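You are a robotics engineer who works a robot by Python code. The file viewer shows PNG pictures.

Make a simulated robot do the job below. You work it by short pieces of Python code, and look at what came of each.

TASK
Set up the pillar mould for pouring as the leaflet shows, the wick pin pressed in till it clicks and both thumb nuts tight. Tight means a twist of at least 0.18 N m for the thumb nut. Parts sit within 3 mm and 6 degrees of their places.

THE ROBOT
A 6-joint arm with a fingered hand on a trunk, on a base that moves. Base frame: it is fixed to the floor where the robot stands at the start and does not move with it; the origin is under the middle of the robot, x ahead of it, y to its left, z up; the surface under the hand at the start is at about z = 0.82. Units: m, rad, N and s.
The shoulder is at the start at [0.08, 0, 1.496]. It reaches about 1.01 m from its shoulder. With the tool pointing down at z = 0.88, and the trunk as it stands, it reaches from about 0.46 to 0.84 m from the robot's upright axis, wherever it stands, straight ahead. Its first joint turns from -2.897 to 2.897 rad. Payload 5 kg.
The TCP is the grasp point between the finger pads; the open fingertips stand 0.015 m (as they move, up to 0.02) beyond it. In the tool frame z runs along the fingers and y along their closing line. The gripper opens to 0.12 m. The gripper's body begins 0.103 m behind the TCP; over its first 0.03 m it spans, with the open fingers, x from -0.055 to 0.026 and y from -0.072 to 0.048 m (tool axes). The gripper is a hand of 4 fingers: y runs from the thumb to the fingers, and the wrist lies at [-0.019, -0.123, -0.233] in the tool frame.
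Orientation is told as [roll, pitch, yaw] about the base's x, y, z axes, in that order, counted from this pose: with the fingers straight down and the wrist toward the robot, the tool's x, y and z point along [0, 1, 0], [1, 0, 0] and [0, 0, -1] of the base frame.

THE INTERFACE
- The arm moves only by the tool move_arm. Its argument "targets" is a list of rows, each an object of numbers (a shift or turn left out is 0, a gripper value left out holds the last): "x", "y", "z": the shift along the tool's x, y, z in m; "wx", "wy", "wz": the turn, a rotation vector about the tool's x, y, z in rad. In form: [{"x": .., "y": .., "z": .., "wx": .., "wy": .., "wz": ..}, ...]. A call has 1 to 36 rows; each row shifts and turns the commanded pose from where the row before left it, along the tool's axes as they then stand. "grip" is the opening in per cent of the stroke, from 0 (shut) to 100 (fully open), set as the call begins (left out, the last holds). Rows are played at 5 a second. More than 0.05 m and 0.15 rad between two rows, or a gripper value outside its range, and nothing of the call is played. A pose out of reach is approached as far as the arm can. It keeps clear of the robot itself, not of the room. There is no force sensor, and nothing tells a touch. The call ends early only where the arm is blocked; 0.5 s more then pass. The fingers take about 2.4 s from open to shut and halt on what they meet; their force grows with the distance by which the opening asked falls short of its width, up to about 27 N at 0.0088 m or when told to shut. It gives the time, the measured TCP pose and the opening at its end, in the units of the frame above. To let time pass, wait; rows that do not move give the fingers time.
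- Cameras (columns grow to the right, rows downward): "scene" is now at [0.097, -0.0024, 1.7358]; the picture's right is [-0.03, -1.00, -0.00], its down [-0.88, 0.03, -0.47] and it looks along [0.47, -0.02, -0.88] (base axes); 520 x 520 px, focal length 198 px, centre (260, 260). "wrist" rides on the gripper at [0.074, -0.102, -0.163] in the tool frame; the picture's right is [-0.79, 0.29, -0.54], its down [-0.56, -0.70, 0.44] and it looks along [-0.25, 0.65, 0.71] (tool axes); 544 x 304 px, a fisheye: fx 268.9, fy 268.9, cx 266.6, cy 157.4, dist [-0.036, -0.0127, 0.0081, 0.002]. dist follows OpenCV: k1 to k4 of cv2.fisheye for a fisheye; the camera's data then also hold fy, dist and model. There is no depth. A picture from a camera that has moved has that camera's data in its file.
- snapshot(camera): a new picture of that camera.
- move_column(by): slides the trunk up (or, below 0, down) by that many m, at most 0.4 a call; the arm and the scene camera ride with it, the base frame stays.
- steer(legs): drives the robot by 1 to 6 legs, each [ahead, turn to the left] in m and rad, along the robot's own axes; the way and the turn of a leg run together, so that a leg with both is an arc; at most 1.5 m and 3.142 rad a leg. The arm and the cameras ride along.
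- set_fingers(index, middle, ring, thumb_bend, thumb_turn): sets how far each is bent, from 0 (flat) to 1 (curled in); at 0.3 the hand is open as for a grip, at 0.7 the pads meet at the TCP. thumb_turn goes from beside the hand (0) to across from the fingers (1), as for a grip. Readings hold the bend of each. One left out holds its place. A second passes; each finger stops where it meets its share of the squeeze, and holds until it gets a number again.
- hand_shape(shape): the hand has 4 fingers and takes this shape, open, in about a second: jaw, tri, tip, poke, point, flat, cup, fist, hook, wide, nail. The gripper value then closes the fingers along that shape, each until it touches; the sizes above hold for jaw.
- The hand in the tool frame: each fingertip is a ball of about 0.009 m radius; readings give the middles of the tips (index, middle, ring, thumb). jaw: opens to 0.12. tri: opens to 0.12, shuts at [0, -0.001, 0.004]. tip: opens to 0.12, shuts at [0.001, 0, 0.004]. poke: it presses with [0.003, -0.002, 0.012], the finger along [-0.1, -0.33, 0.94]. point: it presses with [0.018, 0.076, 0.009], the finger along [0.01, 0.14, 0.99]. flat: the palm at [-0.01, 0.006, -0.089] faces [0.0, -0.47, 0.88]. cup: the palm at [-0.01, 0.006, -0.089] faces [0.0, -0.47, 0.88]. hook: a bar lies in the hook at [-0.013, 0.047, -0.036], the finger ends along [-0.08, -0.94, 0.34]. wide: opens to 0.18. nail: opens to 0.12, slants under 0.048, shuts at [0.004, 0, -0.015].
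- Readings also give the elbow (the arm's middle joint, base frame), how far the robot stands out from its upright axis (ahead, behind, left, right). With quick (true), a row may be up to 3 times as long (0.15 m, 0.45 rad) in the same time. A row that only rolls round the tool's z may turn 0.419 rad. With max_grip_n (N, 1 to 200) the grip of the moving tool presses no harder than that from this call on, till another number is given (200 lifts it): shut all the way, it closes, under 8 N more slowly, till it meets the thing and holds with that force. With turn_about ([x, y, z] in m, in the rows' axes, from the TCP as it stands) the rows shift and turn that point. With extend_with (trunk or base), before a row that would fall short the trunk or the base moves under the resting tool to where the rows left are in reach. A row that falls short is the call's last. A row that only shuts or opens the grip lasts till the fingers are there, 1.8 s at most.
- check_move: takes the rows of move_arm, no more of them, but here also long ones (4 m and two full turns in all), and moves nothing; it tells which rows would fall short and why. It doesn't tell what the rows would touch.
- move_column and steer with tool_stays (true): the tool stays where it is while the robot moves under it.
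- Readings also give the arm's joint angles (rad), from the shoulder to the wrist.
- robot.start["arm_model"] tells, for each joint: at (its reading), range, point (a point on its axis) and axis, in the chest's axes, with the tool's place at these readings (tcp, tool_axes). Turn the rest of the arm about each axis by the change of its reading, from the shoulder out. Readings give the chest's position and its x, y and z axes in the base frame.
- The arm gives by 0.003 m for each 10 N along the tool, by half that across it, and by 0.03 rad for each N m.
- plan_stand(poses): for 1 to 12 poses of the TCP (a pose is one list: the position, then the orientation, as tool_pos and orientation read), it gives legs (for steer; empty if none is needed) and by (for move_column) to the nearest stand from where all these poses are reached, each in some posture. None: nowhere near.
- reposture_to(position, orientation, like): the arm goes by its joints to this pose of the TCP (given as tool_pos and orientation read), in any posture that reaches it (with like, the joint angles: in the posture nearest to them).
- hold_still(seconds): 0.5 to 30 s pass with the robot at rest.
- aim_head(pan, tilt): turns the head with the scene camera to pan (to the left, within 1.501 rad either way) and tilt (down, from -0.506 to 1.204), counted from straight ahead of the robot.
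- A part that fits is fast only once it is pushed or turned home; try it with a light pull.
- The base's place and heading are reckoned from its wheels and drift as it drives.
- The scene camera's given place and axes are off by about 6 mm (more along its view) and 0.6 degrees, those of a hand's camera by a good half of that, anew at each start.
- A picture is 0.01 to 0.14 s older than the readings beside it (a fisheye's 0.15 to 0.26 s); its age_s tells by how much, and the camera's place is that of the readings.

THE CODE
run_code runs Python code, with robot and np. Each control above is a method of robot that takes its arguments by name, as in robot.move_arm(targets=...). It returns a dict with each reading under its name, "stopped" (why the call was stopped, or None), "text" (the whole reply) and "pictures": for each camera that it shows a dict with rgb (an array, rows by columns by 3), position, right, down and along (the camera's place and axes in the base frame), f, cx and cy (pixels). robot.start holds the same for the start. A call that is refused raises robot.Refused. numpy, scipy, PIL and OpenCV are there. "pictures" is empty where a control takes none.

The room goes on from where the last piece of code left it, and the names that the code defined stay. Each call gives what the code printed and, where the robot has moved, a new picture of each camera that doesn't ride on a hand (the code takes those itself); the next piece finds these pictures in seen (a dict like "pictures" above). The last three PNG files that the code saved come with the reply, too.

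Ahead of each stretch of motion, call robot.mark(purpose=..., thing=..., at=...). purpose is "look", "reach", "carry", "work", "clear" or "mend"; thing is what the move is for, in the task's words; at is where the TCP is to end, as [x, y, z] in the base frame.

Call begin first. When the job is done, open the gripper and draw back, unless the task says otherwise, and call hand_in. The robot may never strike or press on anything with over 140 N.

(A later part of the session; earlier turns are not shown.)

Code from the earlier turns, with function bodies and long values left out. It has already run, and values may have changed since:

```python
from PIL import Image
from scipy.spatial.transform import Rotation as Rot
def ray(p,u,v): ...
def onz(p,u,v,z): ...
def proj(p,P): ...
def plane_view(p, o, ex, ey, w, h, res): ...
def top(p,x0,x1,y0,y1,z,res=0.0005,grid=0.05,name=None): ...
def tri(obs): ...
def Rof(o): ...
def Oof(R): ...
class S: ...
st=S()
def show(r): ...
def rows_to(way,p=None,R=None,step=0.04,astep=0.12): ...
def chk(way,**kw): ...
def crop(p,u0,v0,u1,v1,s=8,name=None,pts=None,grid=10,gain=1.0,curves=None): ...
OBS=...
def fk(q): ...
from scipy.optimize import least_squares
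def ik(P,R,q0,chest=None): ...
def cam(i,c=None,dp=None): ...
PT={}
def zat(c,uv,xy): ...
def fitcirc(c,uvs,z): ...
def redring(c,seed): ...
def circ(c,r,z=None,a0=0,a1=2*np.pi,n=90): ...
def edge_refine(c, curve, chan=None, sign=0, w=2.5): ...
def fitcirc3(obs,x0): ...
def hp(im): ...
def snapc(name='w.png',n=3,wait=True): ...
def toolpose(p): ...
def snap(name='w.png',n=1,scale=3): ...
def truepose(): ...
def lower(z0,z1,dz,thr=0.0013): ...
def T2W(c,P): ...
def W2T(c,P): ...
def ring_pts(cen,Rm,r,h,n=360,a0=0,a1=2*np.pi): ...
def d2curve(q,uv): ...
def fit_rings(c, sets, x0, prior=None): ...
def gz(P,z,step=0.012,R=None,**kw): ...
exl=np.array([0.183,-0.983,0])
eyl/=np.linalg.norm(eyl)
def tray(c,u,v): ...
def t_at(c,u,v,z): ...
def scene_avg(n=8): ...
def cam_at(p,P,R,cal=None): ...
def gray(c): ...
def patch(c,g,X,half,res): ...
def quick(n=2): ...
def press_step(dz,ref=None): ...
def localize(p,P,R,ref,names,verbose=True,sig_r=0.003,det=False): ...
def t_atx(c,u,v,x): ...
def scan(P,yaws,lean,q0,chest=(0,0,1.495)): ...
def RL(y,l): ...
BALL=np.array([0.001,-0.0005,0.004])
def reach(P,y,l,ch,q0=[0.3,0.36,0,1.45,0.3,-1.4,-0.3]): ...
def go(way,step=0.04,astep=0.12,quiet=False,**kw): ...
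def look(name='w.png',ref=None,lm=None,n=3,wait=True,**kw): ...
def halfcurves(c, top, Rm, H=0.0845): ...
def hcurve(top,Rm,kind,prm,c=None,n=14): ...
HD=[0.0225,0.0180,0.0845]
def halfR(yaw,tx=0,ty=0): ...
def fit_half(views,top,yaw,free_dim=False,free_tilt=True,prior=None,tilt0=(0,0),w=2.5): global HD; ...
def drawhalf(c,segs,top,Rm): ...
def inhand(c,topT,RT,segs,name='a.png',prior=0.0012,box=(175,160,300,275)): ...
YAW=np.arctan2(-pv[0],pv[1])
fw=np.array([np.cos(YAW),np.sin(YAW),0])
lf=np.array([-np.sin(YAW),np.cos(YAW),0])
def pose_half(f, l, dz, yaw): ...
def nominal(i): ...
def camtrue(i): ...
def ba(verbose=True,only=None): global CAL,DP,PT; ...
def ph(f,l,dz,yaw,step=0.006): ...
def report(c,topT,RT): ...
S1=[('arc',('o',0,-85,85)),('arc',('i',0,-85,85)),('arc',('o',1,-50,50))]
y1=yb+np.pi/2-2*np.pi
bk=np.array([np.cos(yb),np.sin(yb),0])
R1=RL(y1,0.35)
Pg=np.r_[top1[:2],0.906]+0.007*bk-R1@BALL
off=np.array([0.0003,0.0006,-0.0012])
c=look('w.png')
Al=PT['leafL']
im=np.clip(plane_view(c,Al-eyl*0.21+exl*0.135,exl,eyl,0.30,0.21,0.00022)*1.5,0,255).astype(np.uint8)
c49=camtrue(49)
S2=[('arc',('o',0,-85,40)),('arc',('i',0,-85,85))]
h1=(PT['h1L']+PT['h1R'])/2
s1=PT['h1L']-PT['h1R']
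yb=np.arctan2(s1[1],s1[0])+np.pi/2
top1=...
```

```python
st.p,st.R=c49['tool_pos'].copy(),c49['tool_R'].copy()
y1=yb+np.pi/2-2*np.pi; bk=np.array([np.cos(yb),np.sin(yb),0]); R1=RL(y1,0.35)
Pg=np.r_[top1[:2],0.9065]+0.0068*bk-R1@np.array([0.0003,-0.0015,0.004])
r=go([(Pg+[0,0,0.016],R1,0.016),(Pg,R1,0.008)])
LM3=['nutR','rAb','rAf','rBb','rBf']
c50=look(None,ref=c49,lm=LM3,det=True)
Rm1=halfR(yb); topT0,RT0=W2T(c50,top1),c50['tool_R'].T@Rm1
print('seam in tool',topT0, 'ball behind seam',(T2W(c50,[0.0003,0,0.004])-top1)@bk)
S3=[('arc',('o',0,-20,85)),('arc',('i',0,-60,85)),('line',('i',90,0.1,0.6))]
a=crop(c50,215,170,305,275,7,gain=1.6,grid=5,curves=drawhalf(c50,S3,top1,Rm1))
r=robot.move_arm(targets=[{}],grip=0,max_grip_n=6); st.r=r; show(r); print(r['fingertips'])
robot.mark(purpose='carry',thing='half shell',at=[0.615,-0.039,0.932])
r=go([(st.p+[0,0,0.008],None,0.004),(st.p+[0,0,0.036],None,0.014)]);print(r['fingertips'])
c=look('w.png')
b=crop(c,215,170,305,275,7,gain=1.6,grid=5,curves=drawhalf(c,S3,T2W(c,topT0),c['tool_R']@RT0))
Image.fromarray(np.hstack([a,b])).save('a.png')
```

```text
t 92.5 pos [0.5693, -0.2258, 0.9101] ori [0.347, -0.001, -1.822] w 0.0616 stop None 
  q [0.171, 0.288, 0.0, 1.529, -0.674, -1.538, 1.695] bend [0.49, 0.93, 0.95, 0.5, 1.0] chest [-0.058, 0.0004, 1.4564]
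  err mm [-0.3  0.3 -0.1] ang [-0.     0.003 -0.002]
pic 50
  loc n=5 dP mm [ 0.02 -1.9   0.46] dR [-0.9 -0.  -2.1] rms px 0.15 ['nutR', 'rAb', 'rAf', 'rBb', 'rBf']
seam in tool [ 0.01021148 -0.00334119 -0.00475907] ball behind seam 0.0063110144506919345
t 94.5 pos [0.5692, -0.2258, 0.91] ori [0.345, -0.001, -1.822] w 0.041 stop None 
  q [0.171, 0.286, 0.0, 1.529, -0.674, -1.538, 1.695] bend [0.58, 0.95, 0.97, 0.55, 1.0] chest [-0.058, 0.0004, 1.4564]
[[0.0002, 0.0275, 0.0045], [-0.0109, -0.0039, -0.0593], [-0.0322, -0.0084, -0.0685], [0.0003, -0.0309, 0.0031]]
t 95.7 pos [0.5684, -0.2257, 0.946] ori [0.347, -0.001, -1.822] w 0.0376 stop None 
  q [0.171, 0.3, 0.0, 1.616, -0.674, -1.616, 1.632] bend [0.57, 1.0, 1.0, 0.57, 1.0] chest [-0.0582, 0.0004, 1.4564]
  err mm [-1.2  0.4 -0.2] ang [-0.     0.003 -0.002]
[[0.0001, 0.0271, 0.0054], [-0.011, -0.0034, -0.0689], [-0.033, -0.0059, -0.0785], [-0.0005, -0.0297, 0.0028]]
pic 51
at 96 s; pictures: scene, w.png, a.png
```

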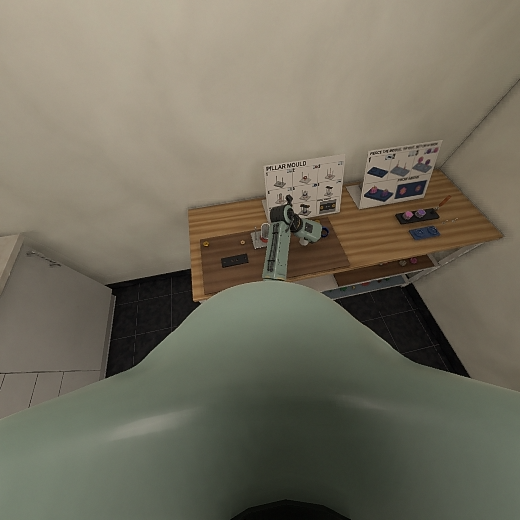

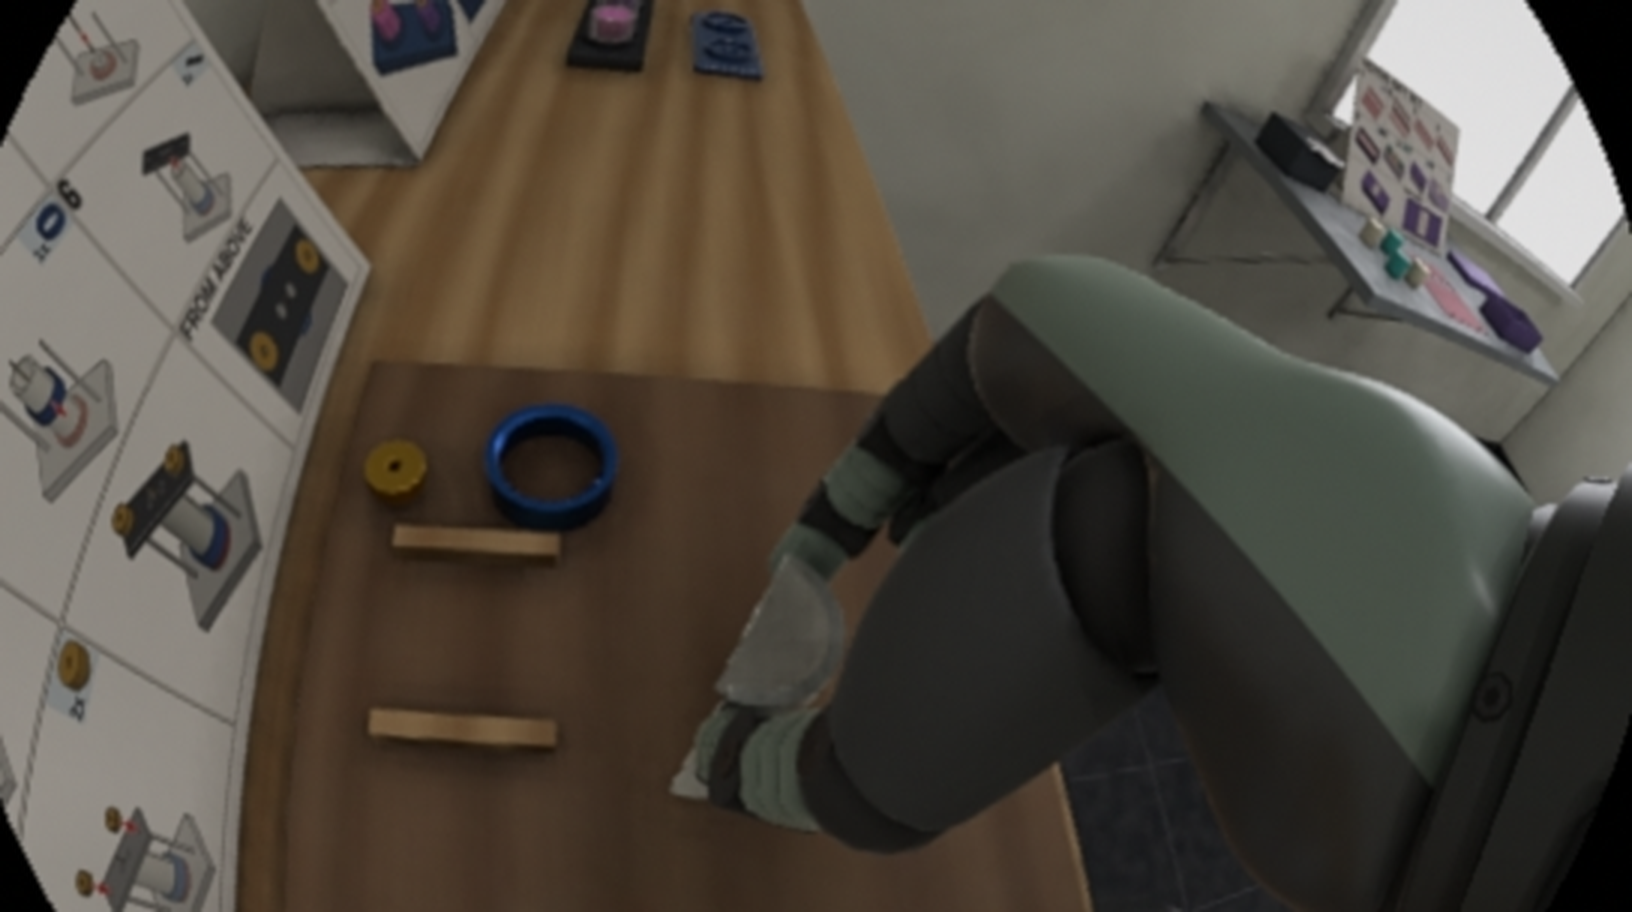

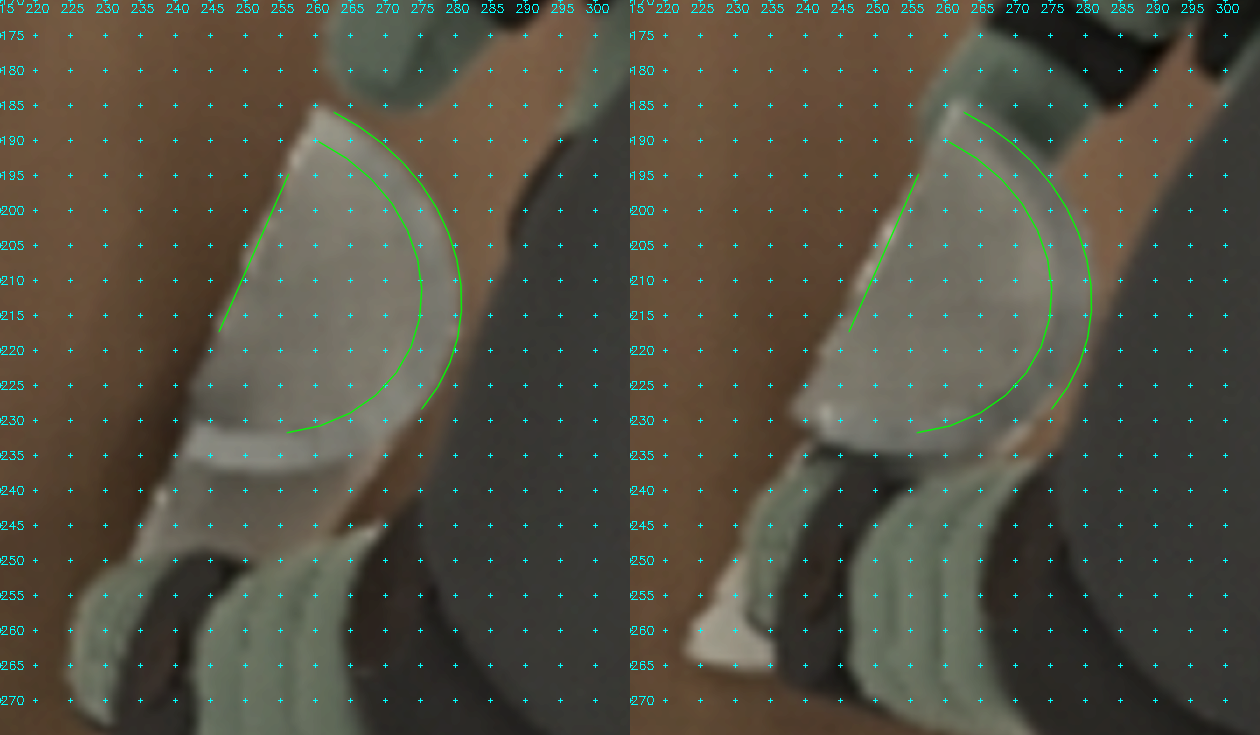

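```python
c51=c
c=look(None); print(st.r['fingertips'],st.r['width'])
ims=[crop(k,215,175,290,272,9,gain=1.8,grid=5) for k in (c51,c)]
Image.fromarray(np.hstack(ims)).save('a.png')
print(np.abs(c['rgb'][180:270,220:285].astype(int)-c51['rgb'][180:270,220:285]).max())
```

```text
pic 52
[[0.0001, 0.0271, 0.0054], [-0.011, -0.0034, -0.0689], [-0.033, -0.0059, -0.0785], [-0.0005, -0.0297, 0.0028]] 0.0376
10
at 97 s; pictures: scene, a.png
```

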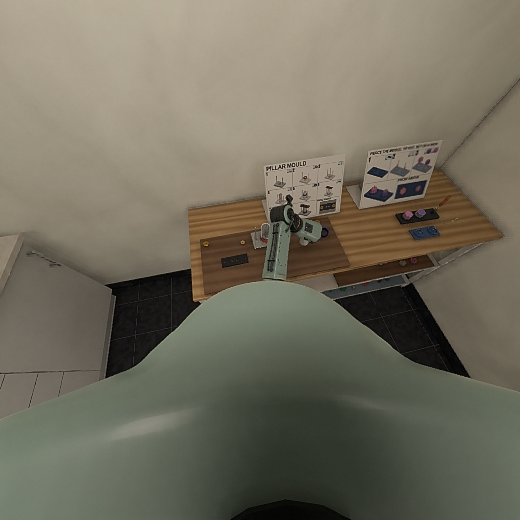

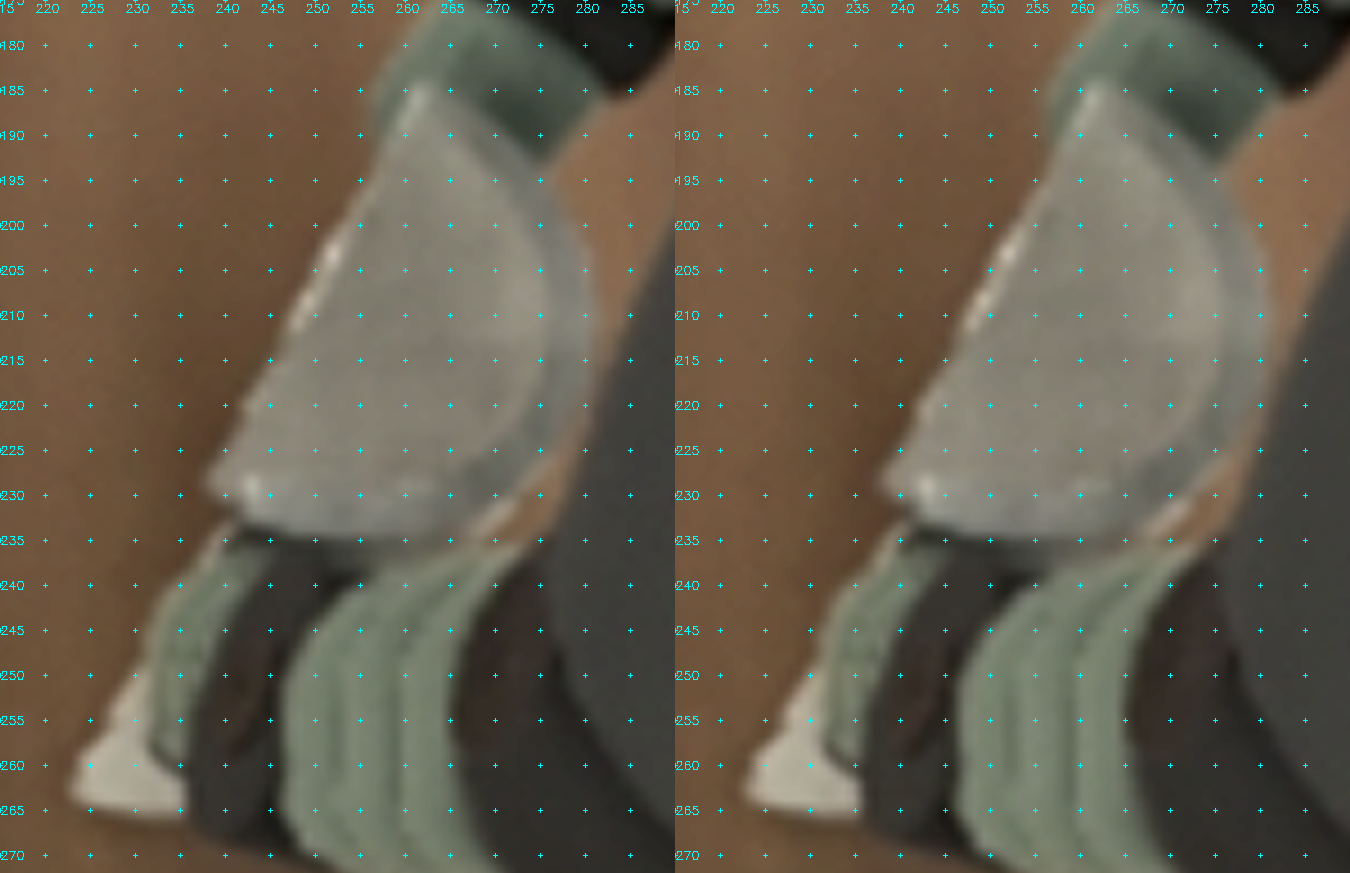

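```python
def fit_half_pts(c,topT,RT,corners,curves,sp=0.0015,sr=0.1):
    def mdl(x): return T2W(c,topT+x[:3]),c['tool_R']@Rot.from_rotvec(x[3:]).as_matrix()@RT
    def f(x):
        t,Rm=mdl(x); res=[(proj(c,t+Rm@np.array(P))-uv)/0.6 for P,uv in corners]
        for (k,prm),uv in curves: res.append(d2curve(proj(c,hcurve(t,Rm,k,prm,c,n=60)),uv)/0.5)
        return np.concatenate(res+[x[:3]/sp,x[3:]/sr])
    s=least_squares(f,np.zeros(6),loss='soft_l1',x_scale=[1e-3]*3+[0.03]*3)
    print('dx',np.round(s.x,4),'rms',np.std(s.fun).round(2),'sd',np.round(np.sqrt(np.diag(np.linalg.inv(s.jac.T@s.jac))),4))
    return topT+s.x[:3],Rot.from_rotvec(s.x[3:]).as_matrix()@RT
Ro,Ri,H=HD
topT,RT=fit_half_pts(c,topT0,RT0,[((0,Ro,0),(262,183.3)),((0,-Ro,0),(237.7,230.3)),((0,-Ro,-H),(222.3,264.0))],
 [(('arc',('o',0,-90,90)),[(267,186.7),(275,194),(280,204),(281,213),(279.5,222),(275,228.5),(245,233.3),(253,234.8),(260,234.8)]),
  (('arc',('o',1,-90,90)),[(229,265.6),(235,266)]),(('line',('o',-90,0,1)),[(227,254.5),(230.5,248.5)]),(('line',('i',90,0,1)),[(255.5,197),(249.3,208),(243.3,219.5)])])
Sall=[('arc',('o',0,-90,90)),('arc',('i',0,-90,90)),('arc',('o',1,-90,90)),('line',('o',-90,0,1)),('line',('i',90,0,1))]
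crop(c,215,175,290,272,9,'a.png',gain=1.8,grid=5,curves=drawhalf(c,Sall,T2W(c,topT),c['tool_R']@RT))
Rw=c['tool_R']@RT; print('up',Rw[:,2],'yaw',np.arctan2(Rw[1,0],Rw[0,0]),yb)
for t in (0,3): print('ball in half frame',RT.T@(np.array(st.r['fingertips'][t])-topT))
hole=PT['hole'].copy(); print(hole)
way=[pose_half(-0.065,-0.10,0.02,YAW+np.pi-0.2),pose_half(-0.042,-0.02,0.016,YAW+np.pi),pose_half(-0.02,0,0.013,YAW+np.pi)]
for P,R in way: print(np.round(P,3),np.round(Oof(R),2))
chk(way+[pose_half(0,0,0,YAW+np.pi)],step=0.03)
```

```text
dx [ 0.0006  0.0016 -0.0009  0.0063  0.0366  0.0568] rms 0.96 sd [0.0006 0.0006 0.0009 0.0076 0.0076 0.009 ]
up [-0.04211465 -0.01533465  0.9989951 ] yaw 2.842615074216694 2.8922112045667525
ball in half frame [ 0.00530955  0.02950702 -0.01304726]
ball in half frame [ 0.00949615 -0.02719486 -0.01219344]
[ 0.62340806 -0.03755284  0.86401446]
[ 0.571 -0.151  0.951] [ 0.31 -0.03 -1.52]
[ 0.578 -0.069  0.947] [ 0.31 -0.03 -1.32]
[ 0.596 -0.046  0.944] [ 0.31 -0.03 -1.32]
every row is in reach
fingertips at the last pose, as now bent (base frame): [[0.624, -0.068, 0.927], [0.584, -0.045, 0.993], [0.561, -0.049, 0.995], [0.609, -0.013, 0.927]]
at 97 s; pictures: scene, a.png
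```

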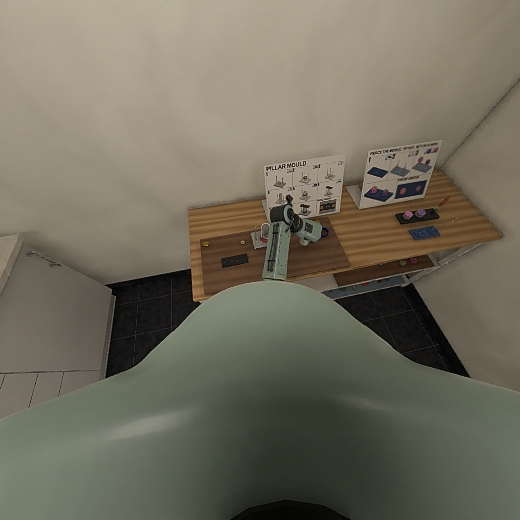

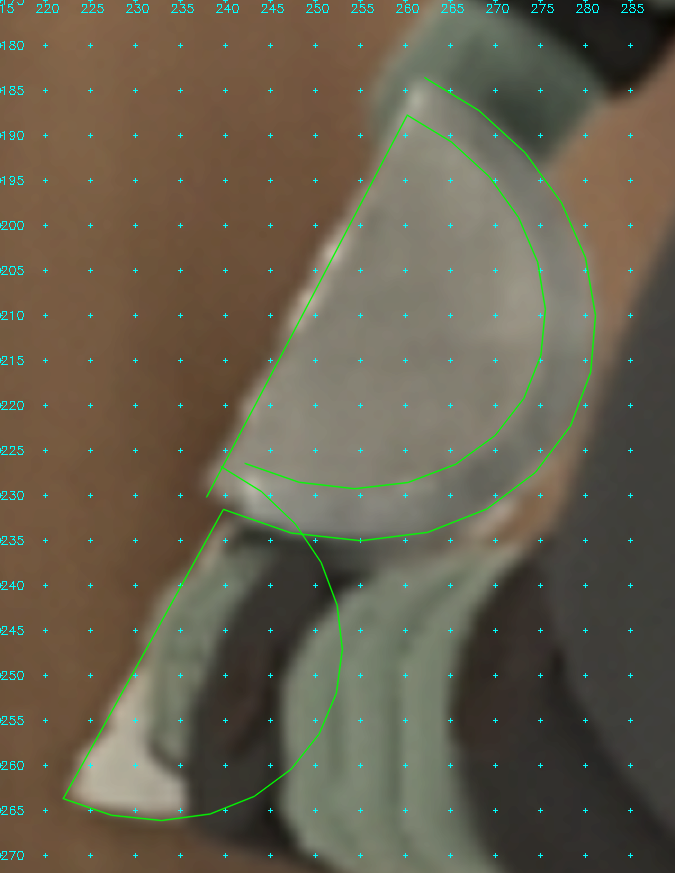

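```python
CORN=[((0,Ro,0),(262,183.3)),((0,Ri,-H),(237.6,229.6)),((0,-Ro,0),(240.5,232.0)),((0,-Ro,-H),(222.3,264.0))]
CURV=[(('arc',('o',0,-90,90)),[(267,186.7),(275,194),(280,204),(281,213),(279.5,222),(275,228.5),(245,233.3),(253,234.8),(260,234.8)]),
  (('arc',('o',1,-90,90)),[(229,265.6),(235,266)]),(('line',('o',-90,0,1)),[(227,254.5),(230.5,248.5)]),(('line',('i',90,0,1)),[(255.5,197),(249.3,208),(243.3,219.5)])]
topT,RT=fit_half_pts(c,topT0,RT0,CORN,CURV)
way=[pose_half(-0.065,-0.10,0.02,YAW+np.pi-0.2),pose_half(-0.042,-0.02,0.016,YAW+np.pi),pose_half(-0.016,0,0.012,YAW+np.pi)]
r=go(way,step=0.025,astep=0.1);print(r['fingertips'])
c=look('w.png')
crop(c,160,120,330,304,6,'a.png',gain=1.4,pts=list(PT.values()),curves=drawhalf(c,Sall,T2W(c,topT),c['tool_R']@RT)+drawhalf(c,Sall,np.r_[hole[:2],0.94],halfR(YAW)));
```

```text
dx [ 0.0002  0.0017 -0.0006  0.0097  0.0431  0.0469] rms 0.58 sd [0.0004 0.0005 0.0008 0.0054 0.0052 0.0077]
t 99.1 pos [0.6014, -0.0442, 0.9435] ori [0.305, -0.028, -1.333] w 0.0375 stop None 
  q [-0.127, 0.243, 0.0, 1.696, -0.634, -1.552, 1.443] bend [0.57, 1.0, 1.0, 0.57, 1.0] chest [-0.0581, 0.0007, 1.4564]
  err mm [ 1.3  0.2 -0.3] ang [-0.003  0.001  0.   ]
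[[0.0001, 0.0271, 0.0054], [-0.011, -0.0034, -0.0689], [-0.033, -0.0059, -0.0785], [-0.0005, -0.0297, 0.0028]]
pic 53
at 100 s; pictures: scene, w.png, a.png
```

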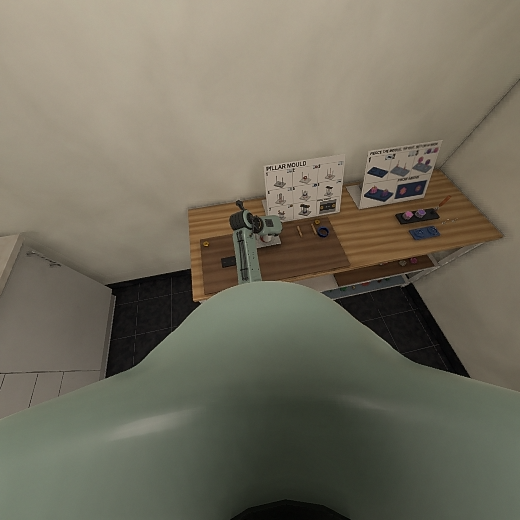

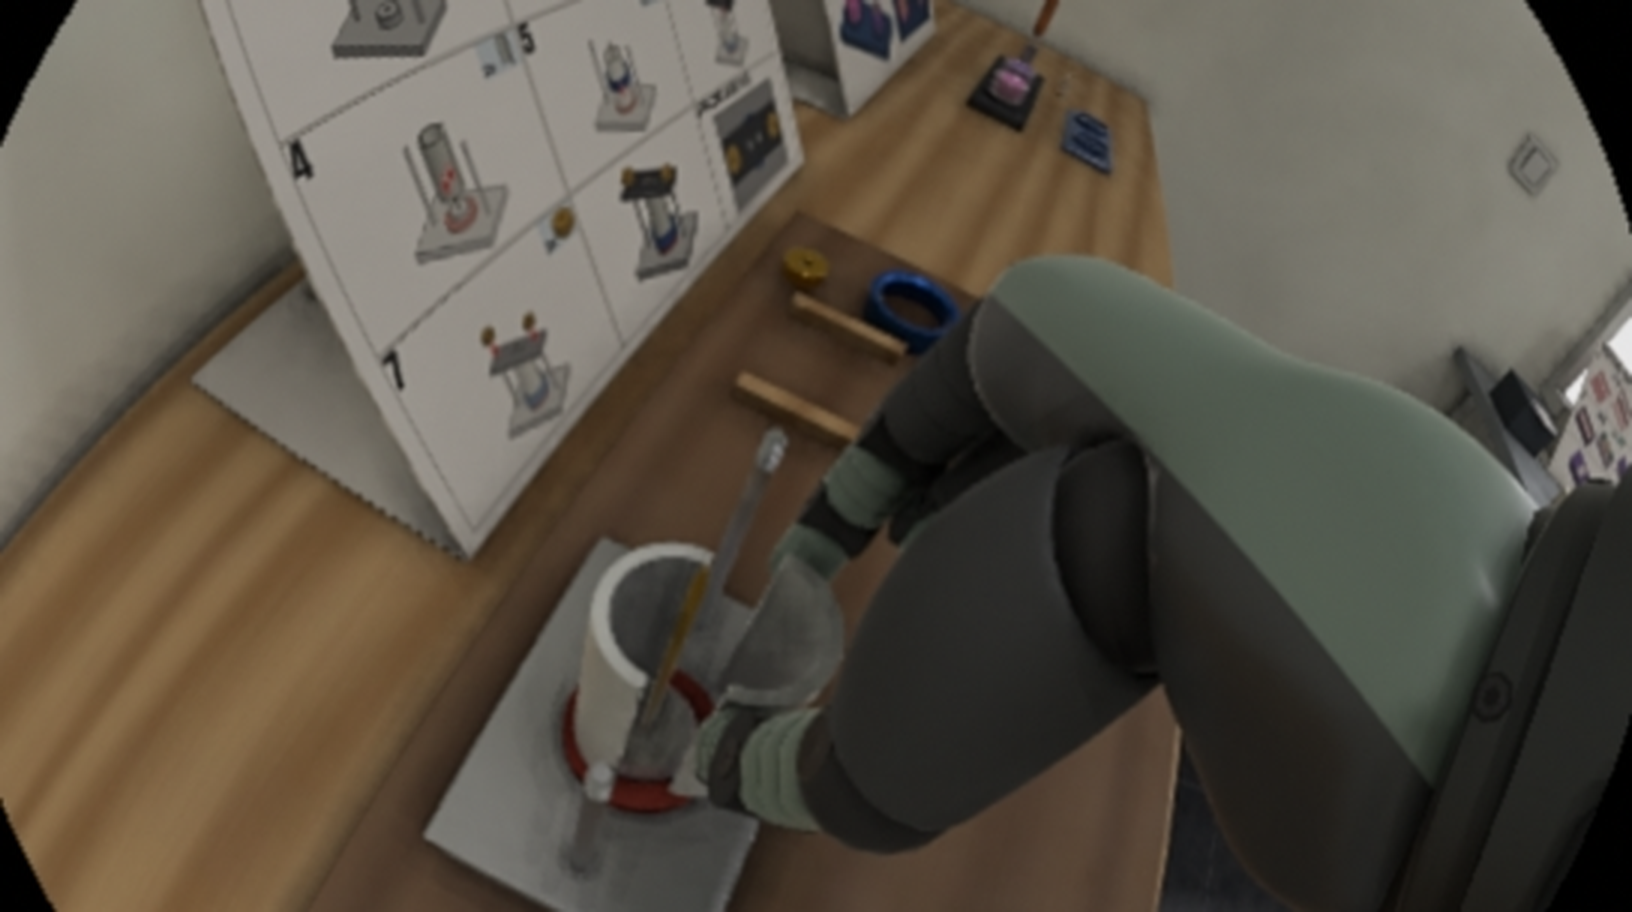

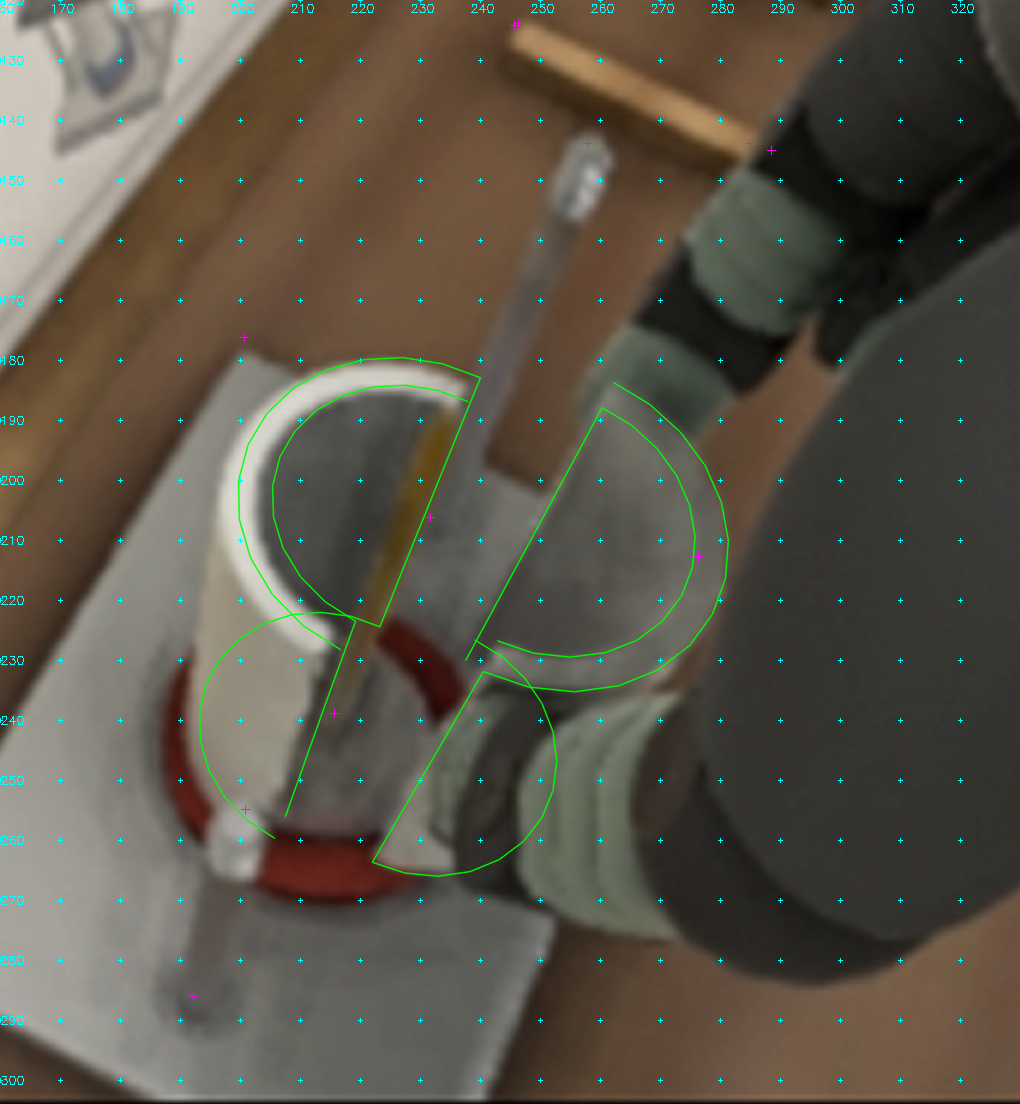

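```python
ims=[crop(c,u-9,v-9,u+9,v+9,20,gain=1.6,grid=3) for u,v in ((201,179),(142,277),(199,259),(258,146),(268,87),(156,184),(247,126),(233,191),(265,99),(300,116),(193,287),(215,240))]
Image.fromarray(np.vstack([np.hstack(ims[:4]),np.hstack(ims[4:8]),np.hstack(ims[8:])])).save('a.png')
```

```text
at 100 s; pictures: a.png
```

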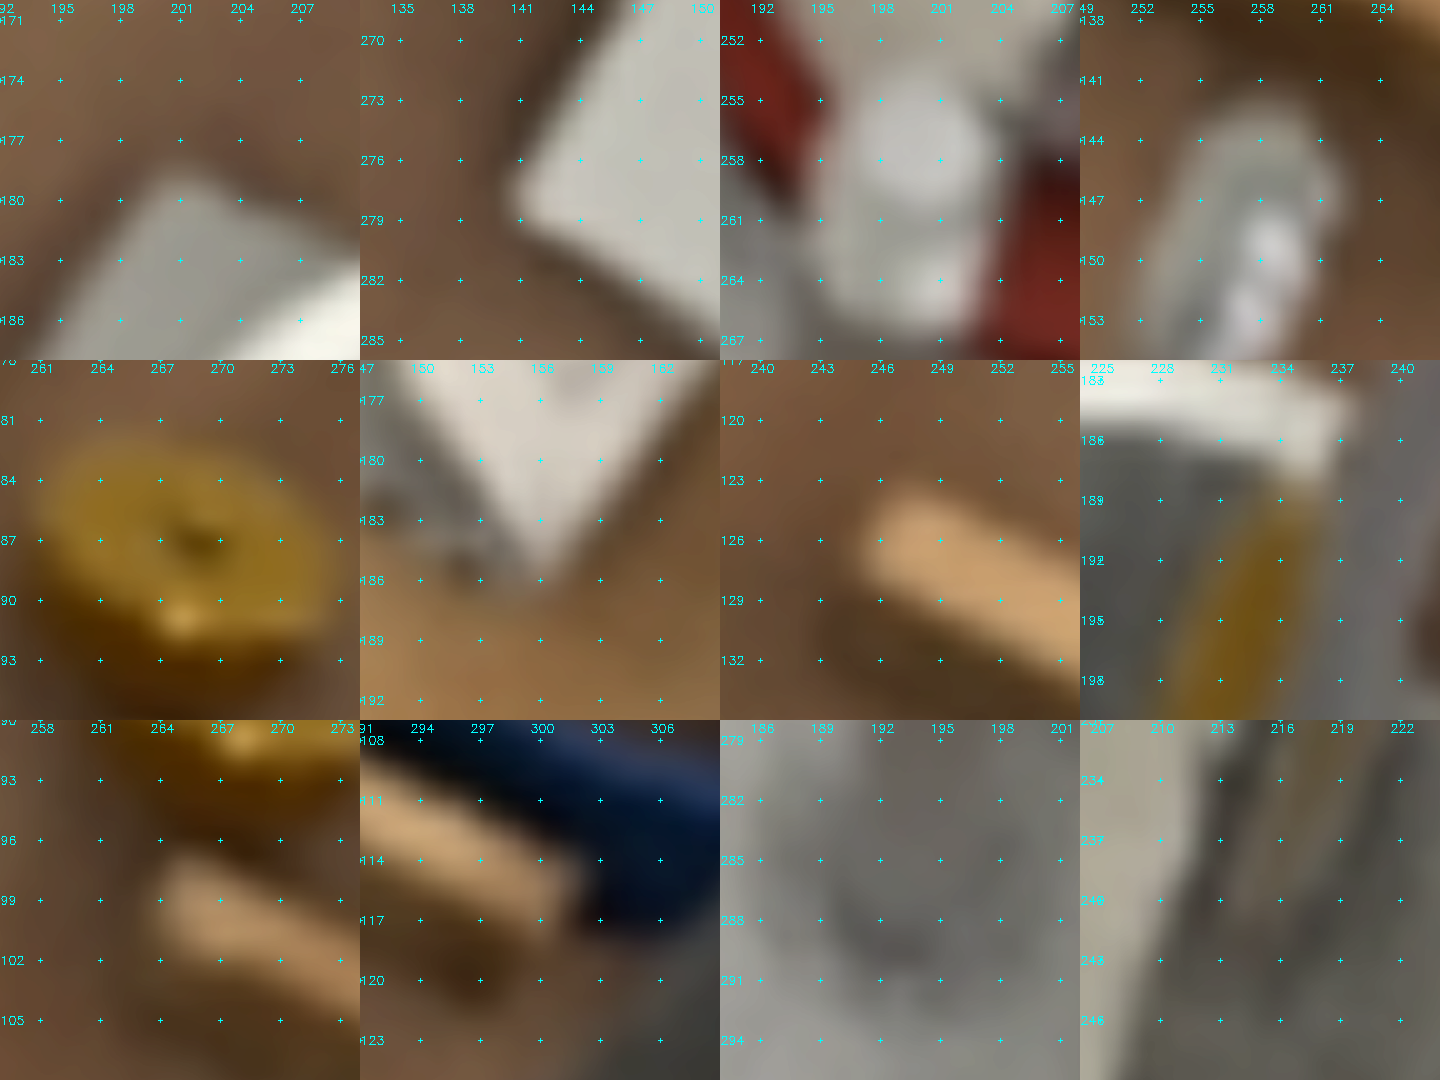

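```python
for k,uv in dict(cBR=(200.5,177.7),cBL=(139.7,278.3),pLt=(200.0,257.3),pRt=(258.0,144.8),nutR=(268.6,87.1),leafL=(156.2,186.6),rAb=(245.8,125.3),rBb=(264.2,98.8),rBf=(301.3,116.0),pLb=(192.7,287.5)).items(): OBS[k][53]=uv
ba(only=53); c53=camtrue(53); hole=PT['hole'].copy(); print(hole,PT['pLt'],PT['pRt'])
print('pin top',onz(c53,234.5,188.8,0.9655),onz(c53,234.5,188.8,0.964))
SB=[('arc',('o',0,-85,85)),('arc',('i',0,-80,85)),('arc',('o',1,5,60)),('line',('o',90,0.1,0.8))]
tB,RB=fit_half([(c53,SB)],np.r_[hole[:2],0.940]+0.0015*fw,YAW,free_tilt=False,prior=0.002)
report(c53,W2T(c53,tB),c53['tool_R'].T@RB)
for uv in ((236.9,185.6),(214.2,226.3)): q=onz(c53,*uv,tB[2])-hole; print('seam end f,l',np.round([q@fw*1e3,q@lf*1e3],1))
report(c53,topT,RT)
crop(c53,180,170,290,275,9,'a.png',gain=1.5,grid=5,curves=drawhalf(c53,SB,tB,RB)+drawhalf(c53,Sall,T2W(c53,topT),c53['tool_R']@RT)+[circ(hole,0.0282,0.8555)]);
```

```text
CAL [ 1.91 -1.39  3.56 -4.35  5.28 -6.15] cost 49.9
cBL [0.6589 0.0415 0.8476] {53: [0.5, 0.1]}
cBR [ 0.6867 -0.0959  0.8476] {53: [-0.2, 0.1]}
pLb [0.6136 0.0139 0.8478] {53: [-0.4, 0.2]}
pRt [ 0.6341 -0.0876  0.9602] {53: [-0.1, 0.2]}
leafL [ 0.7274 -0.0595  0.8259] {53: [0.1, -0.4]}
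nutR [ 0.7219 -0.3238  0.8488] {53: [-0.1, -0.2]}
pLt [0.6134 0.0142 0.9606] {53: [0.1, -0.1]}
rAb [ 0.6971 -0.2143  0.8453] {53: [0.1, -0.0]}
rBb [ 0.7113 -0.2925  0.8456] {53: [-0.0, -0.4]}
rBf [ 0.6426 -0.3059  0.8453] {53: [0.0, 0.3]}
true-cmd mm [ 0.68 -1.28 -0.04] [-3.  -2.7  0.3]
[ 0.62341533 -0.03743658  0.86403931] [0.61335194 0.01424534 0.96062245] [ 0.63411089 -0.08757096  0.96015265]
pin top [ 0.6238407  -0.03712957  0.9655    ] [ 0.62412946 -0.03807837  0.964     ]
top [ 0.6251 -0.0365  0.9402] yaw 0.202 tilt [ 0. -0.] dims [0.0224 0.0181 0.0845] rms 0.28 n 63 sd [0.0004 0.0005 0.0011 0.0103 0.     0.    ]
bottom f,l,z mm [1.9 0.5 0.2] top f,l [1.9 0.5] yaw-YAW 0.003
seam end f,l [  1.6 -20.2]
seam end f,l [ 2.6 20.5]
bottom f,l,z mm [-15.5  -1.8  12. ] top f,l [-15.6  -1.5] yaw-YAW -3.141
at 100 s; pictures: a.png
```

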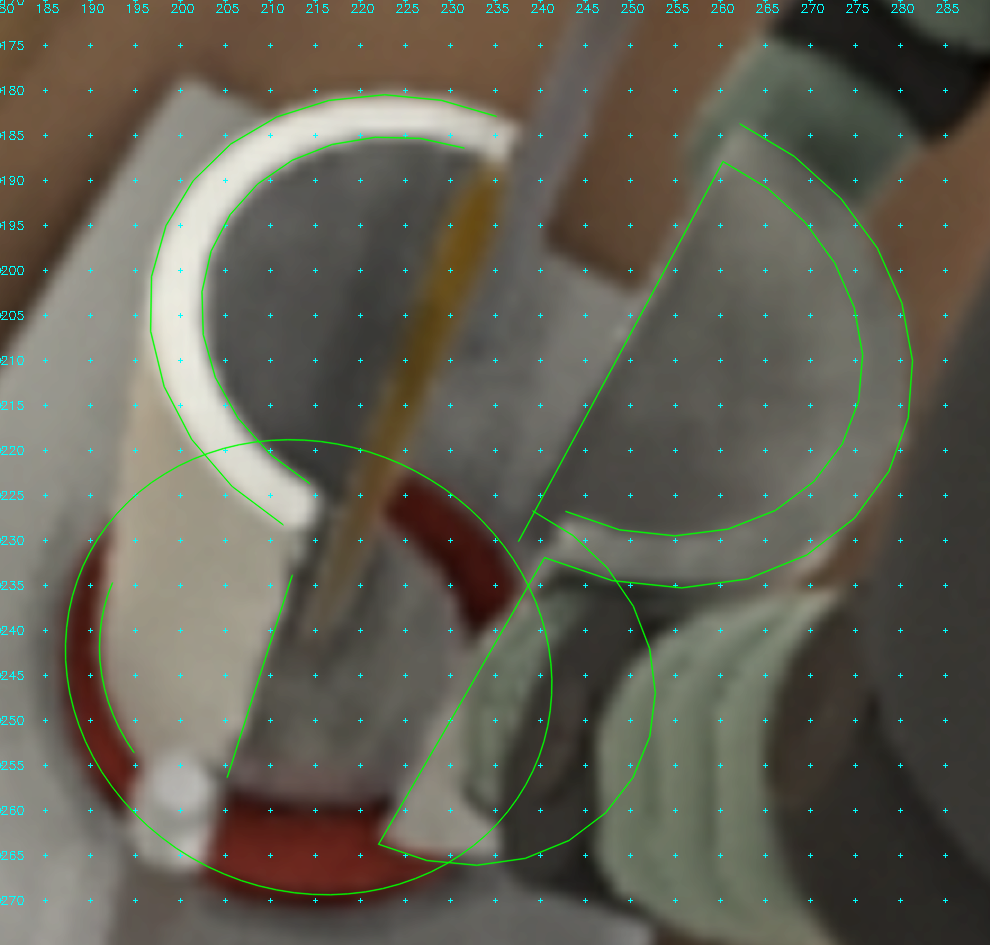

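```python
st.p,st.R=c53['tool_pos'].copy(),c53['tool_R'].copy(); off=np.zeros(3)
r=go([ph(-0.0005,0.0002,0.011,YAW+np.pi),ph(-0.0002,0.0002,0.0015,YAW+np.pi,0.003)]);print(r['fingertips'])
LM4=['cBR','cBL','leafL','nutR','rAb','rBb','rBf']
c=look('w.png',ref=c53,lm=LM4,det=True)
report(c,topT,RT)
crop(c,190,165,295,275,9,'a.png',gain=1.5,grid=5,curves=drawhalf(c,SB,tB,RB)+drawhalf(c,Sall,T2W(c,topT),c['tool_R']@RT)+[circ(hole,0.0282,0.8555)]);
```

```text
t 101.2 pos [0.6141, -0.0393, 0.934] ori [0.304, -0.027, -1.333] w 0.0375 stop None 
  q [-0.134, 0.271, 0.0, 1.623, -0.637, -1.518, 1.475] bend [0.57, 1.0, 1.0, 0.57, 1.0] chest [-0.058, 0.0004, 1.4564]
  err mm [-1.5  1.7  0.7] ang [-0.002  0.002  0.   ]
[[0.0001, 0.0271, 0.0054], [-0.011, -0.0034, -0.0689], [-0.033, -0.0059, -0.0785], [-0.0005, -0.0297, 0.0028]]
pic 54
  loc n=5 dP mm [-0.67  1.67  1.64] dR [ 0.2 -0.1 -1.2] rms px 0.17 ['cBR', 'leafL', 'nutR', 'rAb', 'rBb']
bottom f,l,z mm [-0.5  2.   3.1] top f,l [-0.5  2. ] yaw-YAW -3.143
at 102 s; pictures: scene, w.png, a.png
```

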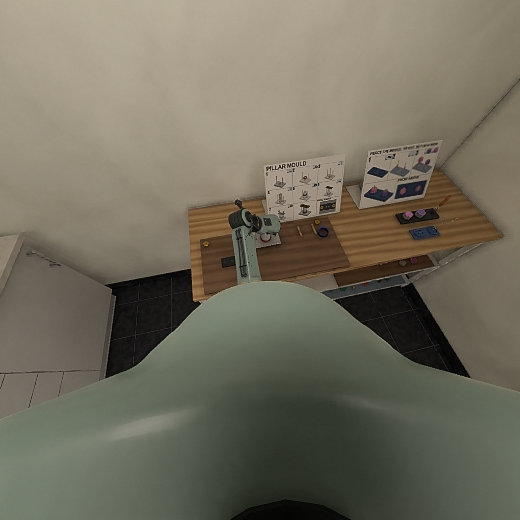

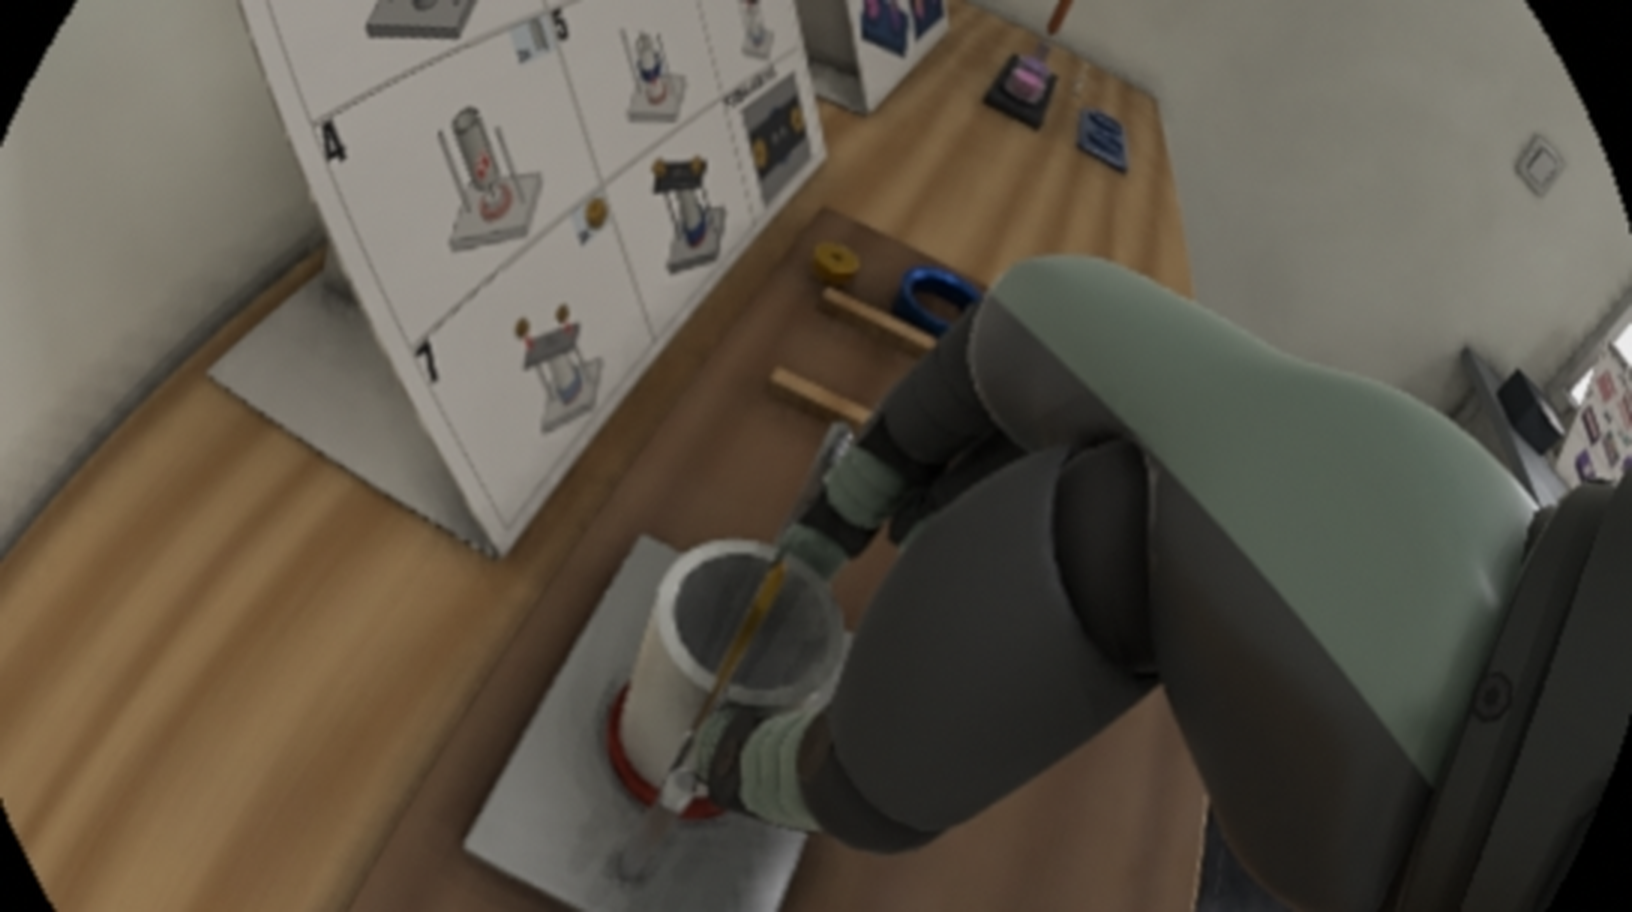

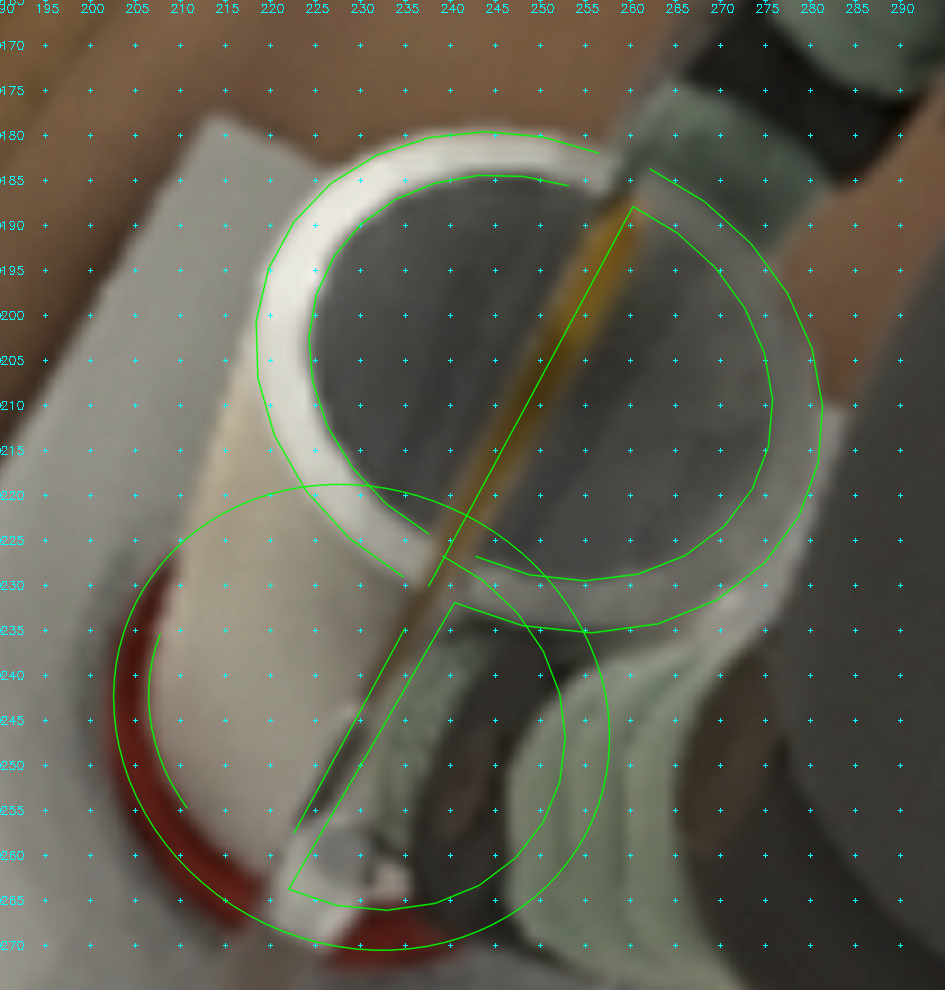

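```python
c54=c
P1=st.p+0.0008*fw-0.0008*lf
r=go([(P1+[0,0,-0.0008],None),(P1+[0,0,-0.0028],None)],quiet=True)
robot.mark(purpose='clear',thing='half shell',at=list(st.p+[-0.01,0,0.05]))
r=robot.move_arm(targets=[{}],grip=42,max_grip_n=200); st.r=r; show(r); print(r['fingertips'])
r=go([(st.p-0.006*fw+[0,0,0.022],None,0.011),(st.p-0.012*fw+[0,0,0.055],None,0.017)],quiet=True)
c=look('w.png',ref=c53,lm=LM4,det=True)
crop(c,150,150,290,304,7,'a.png',gain=1.5,grid=5,pts=list(PT.values()),curves=drawhalf(c,SB,tB,RB)+drawhalf(c,SB[:2],np.r_[hole[:2],0.940],halfR(YAW+np.pi))+[circ(hole,0.0282,0.8555)]);
```

```text
t 104.0 pos [0.6163, -0.0399, 0.9291] ori [0.299, -0.025, -1.332] w 0.0499 stop None 
  q [-0.133, 0.274, 0.0, 1.607, -0.635, -1.513, 1.478] bend [0.53, 0.93, 0.96, 0.53, 1.0] chest [-0.0587, 0.0005, 1.4574]
[[-0.0001, 0.033, 0.0049], [-0.0115, -0.0037, -0.0557], [-0.0327, -0.0084, -0.0674], [-0.0009, -0.0356, 0.003]]
pic 55
  loc n=5 dP mm [-0.66  0.31 -1.94] dR [-0.8 -0.4 -0.2] rms px 0.29 ['cBR', 'leafL', 'nutR', 'rAb', 'rBb']
at 106 s; pictures: scene, w.png, a.png
```

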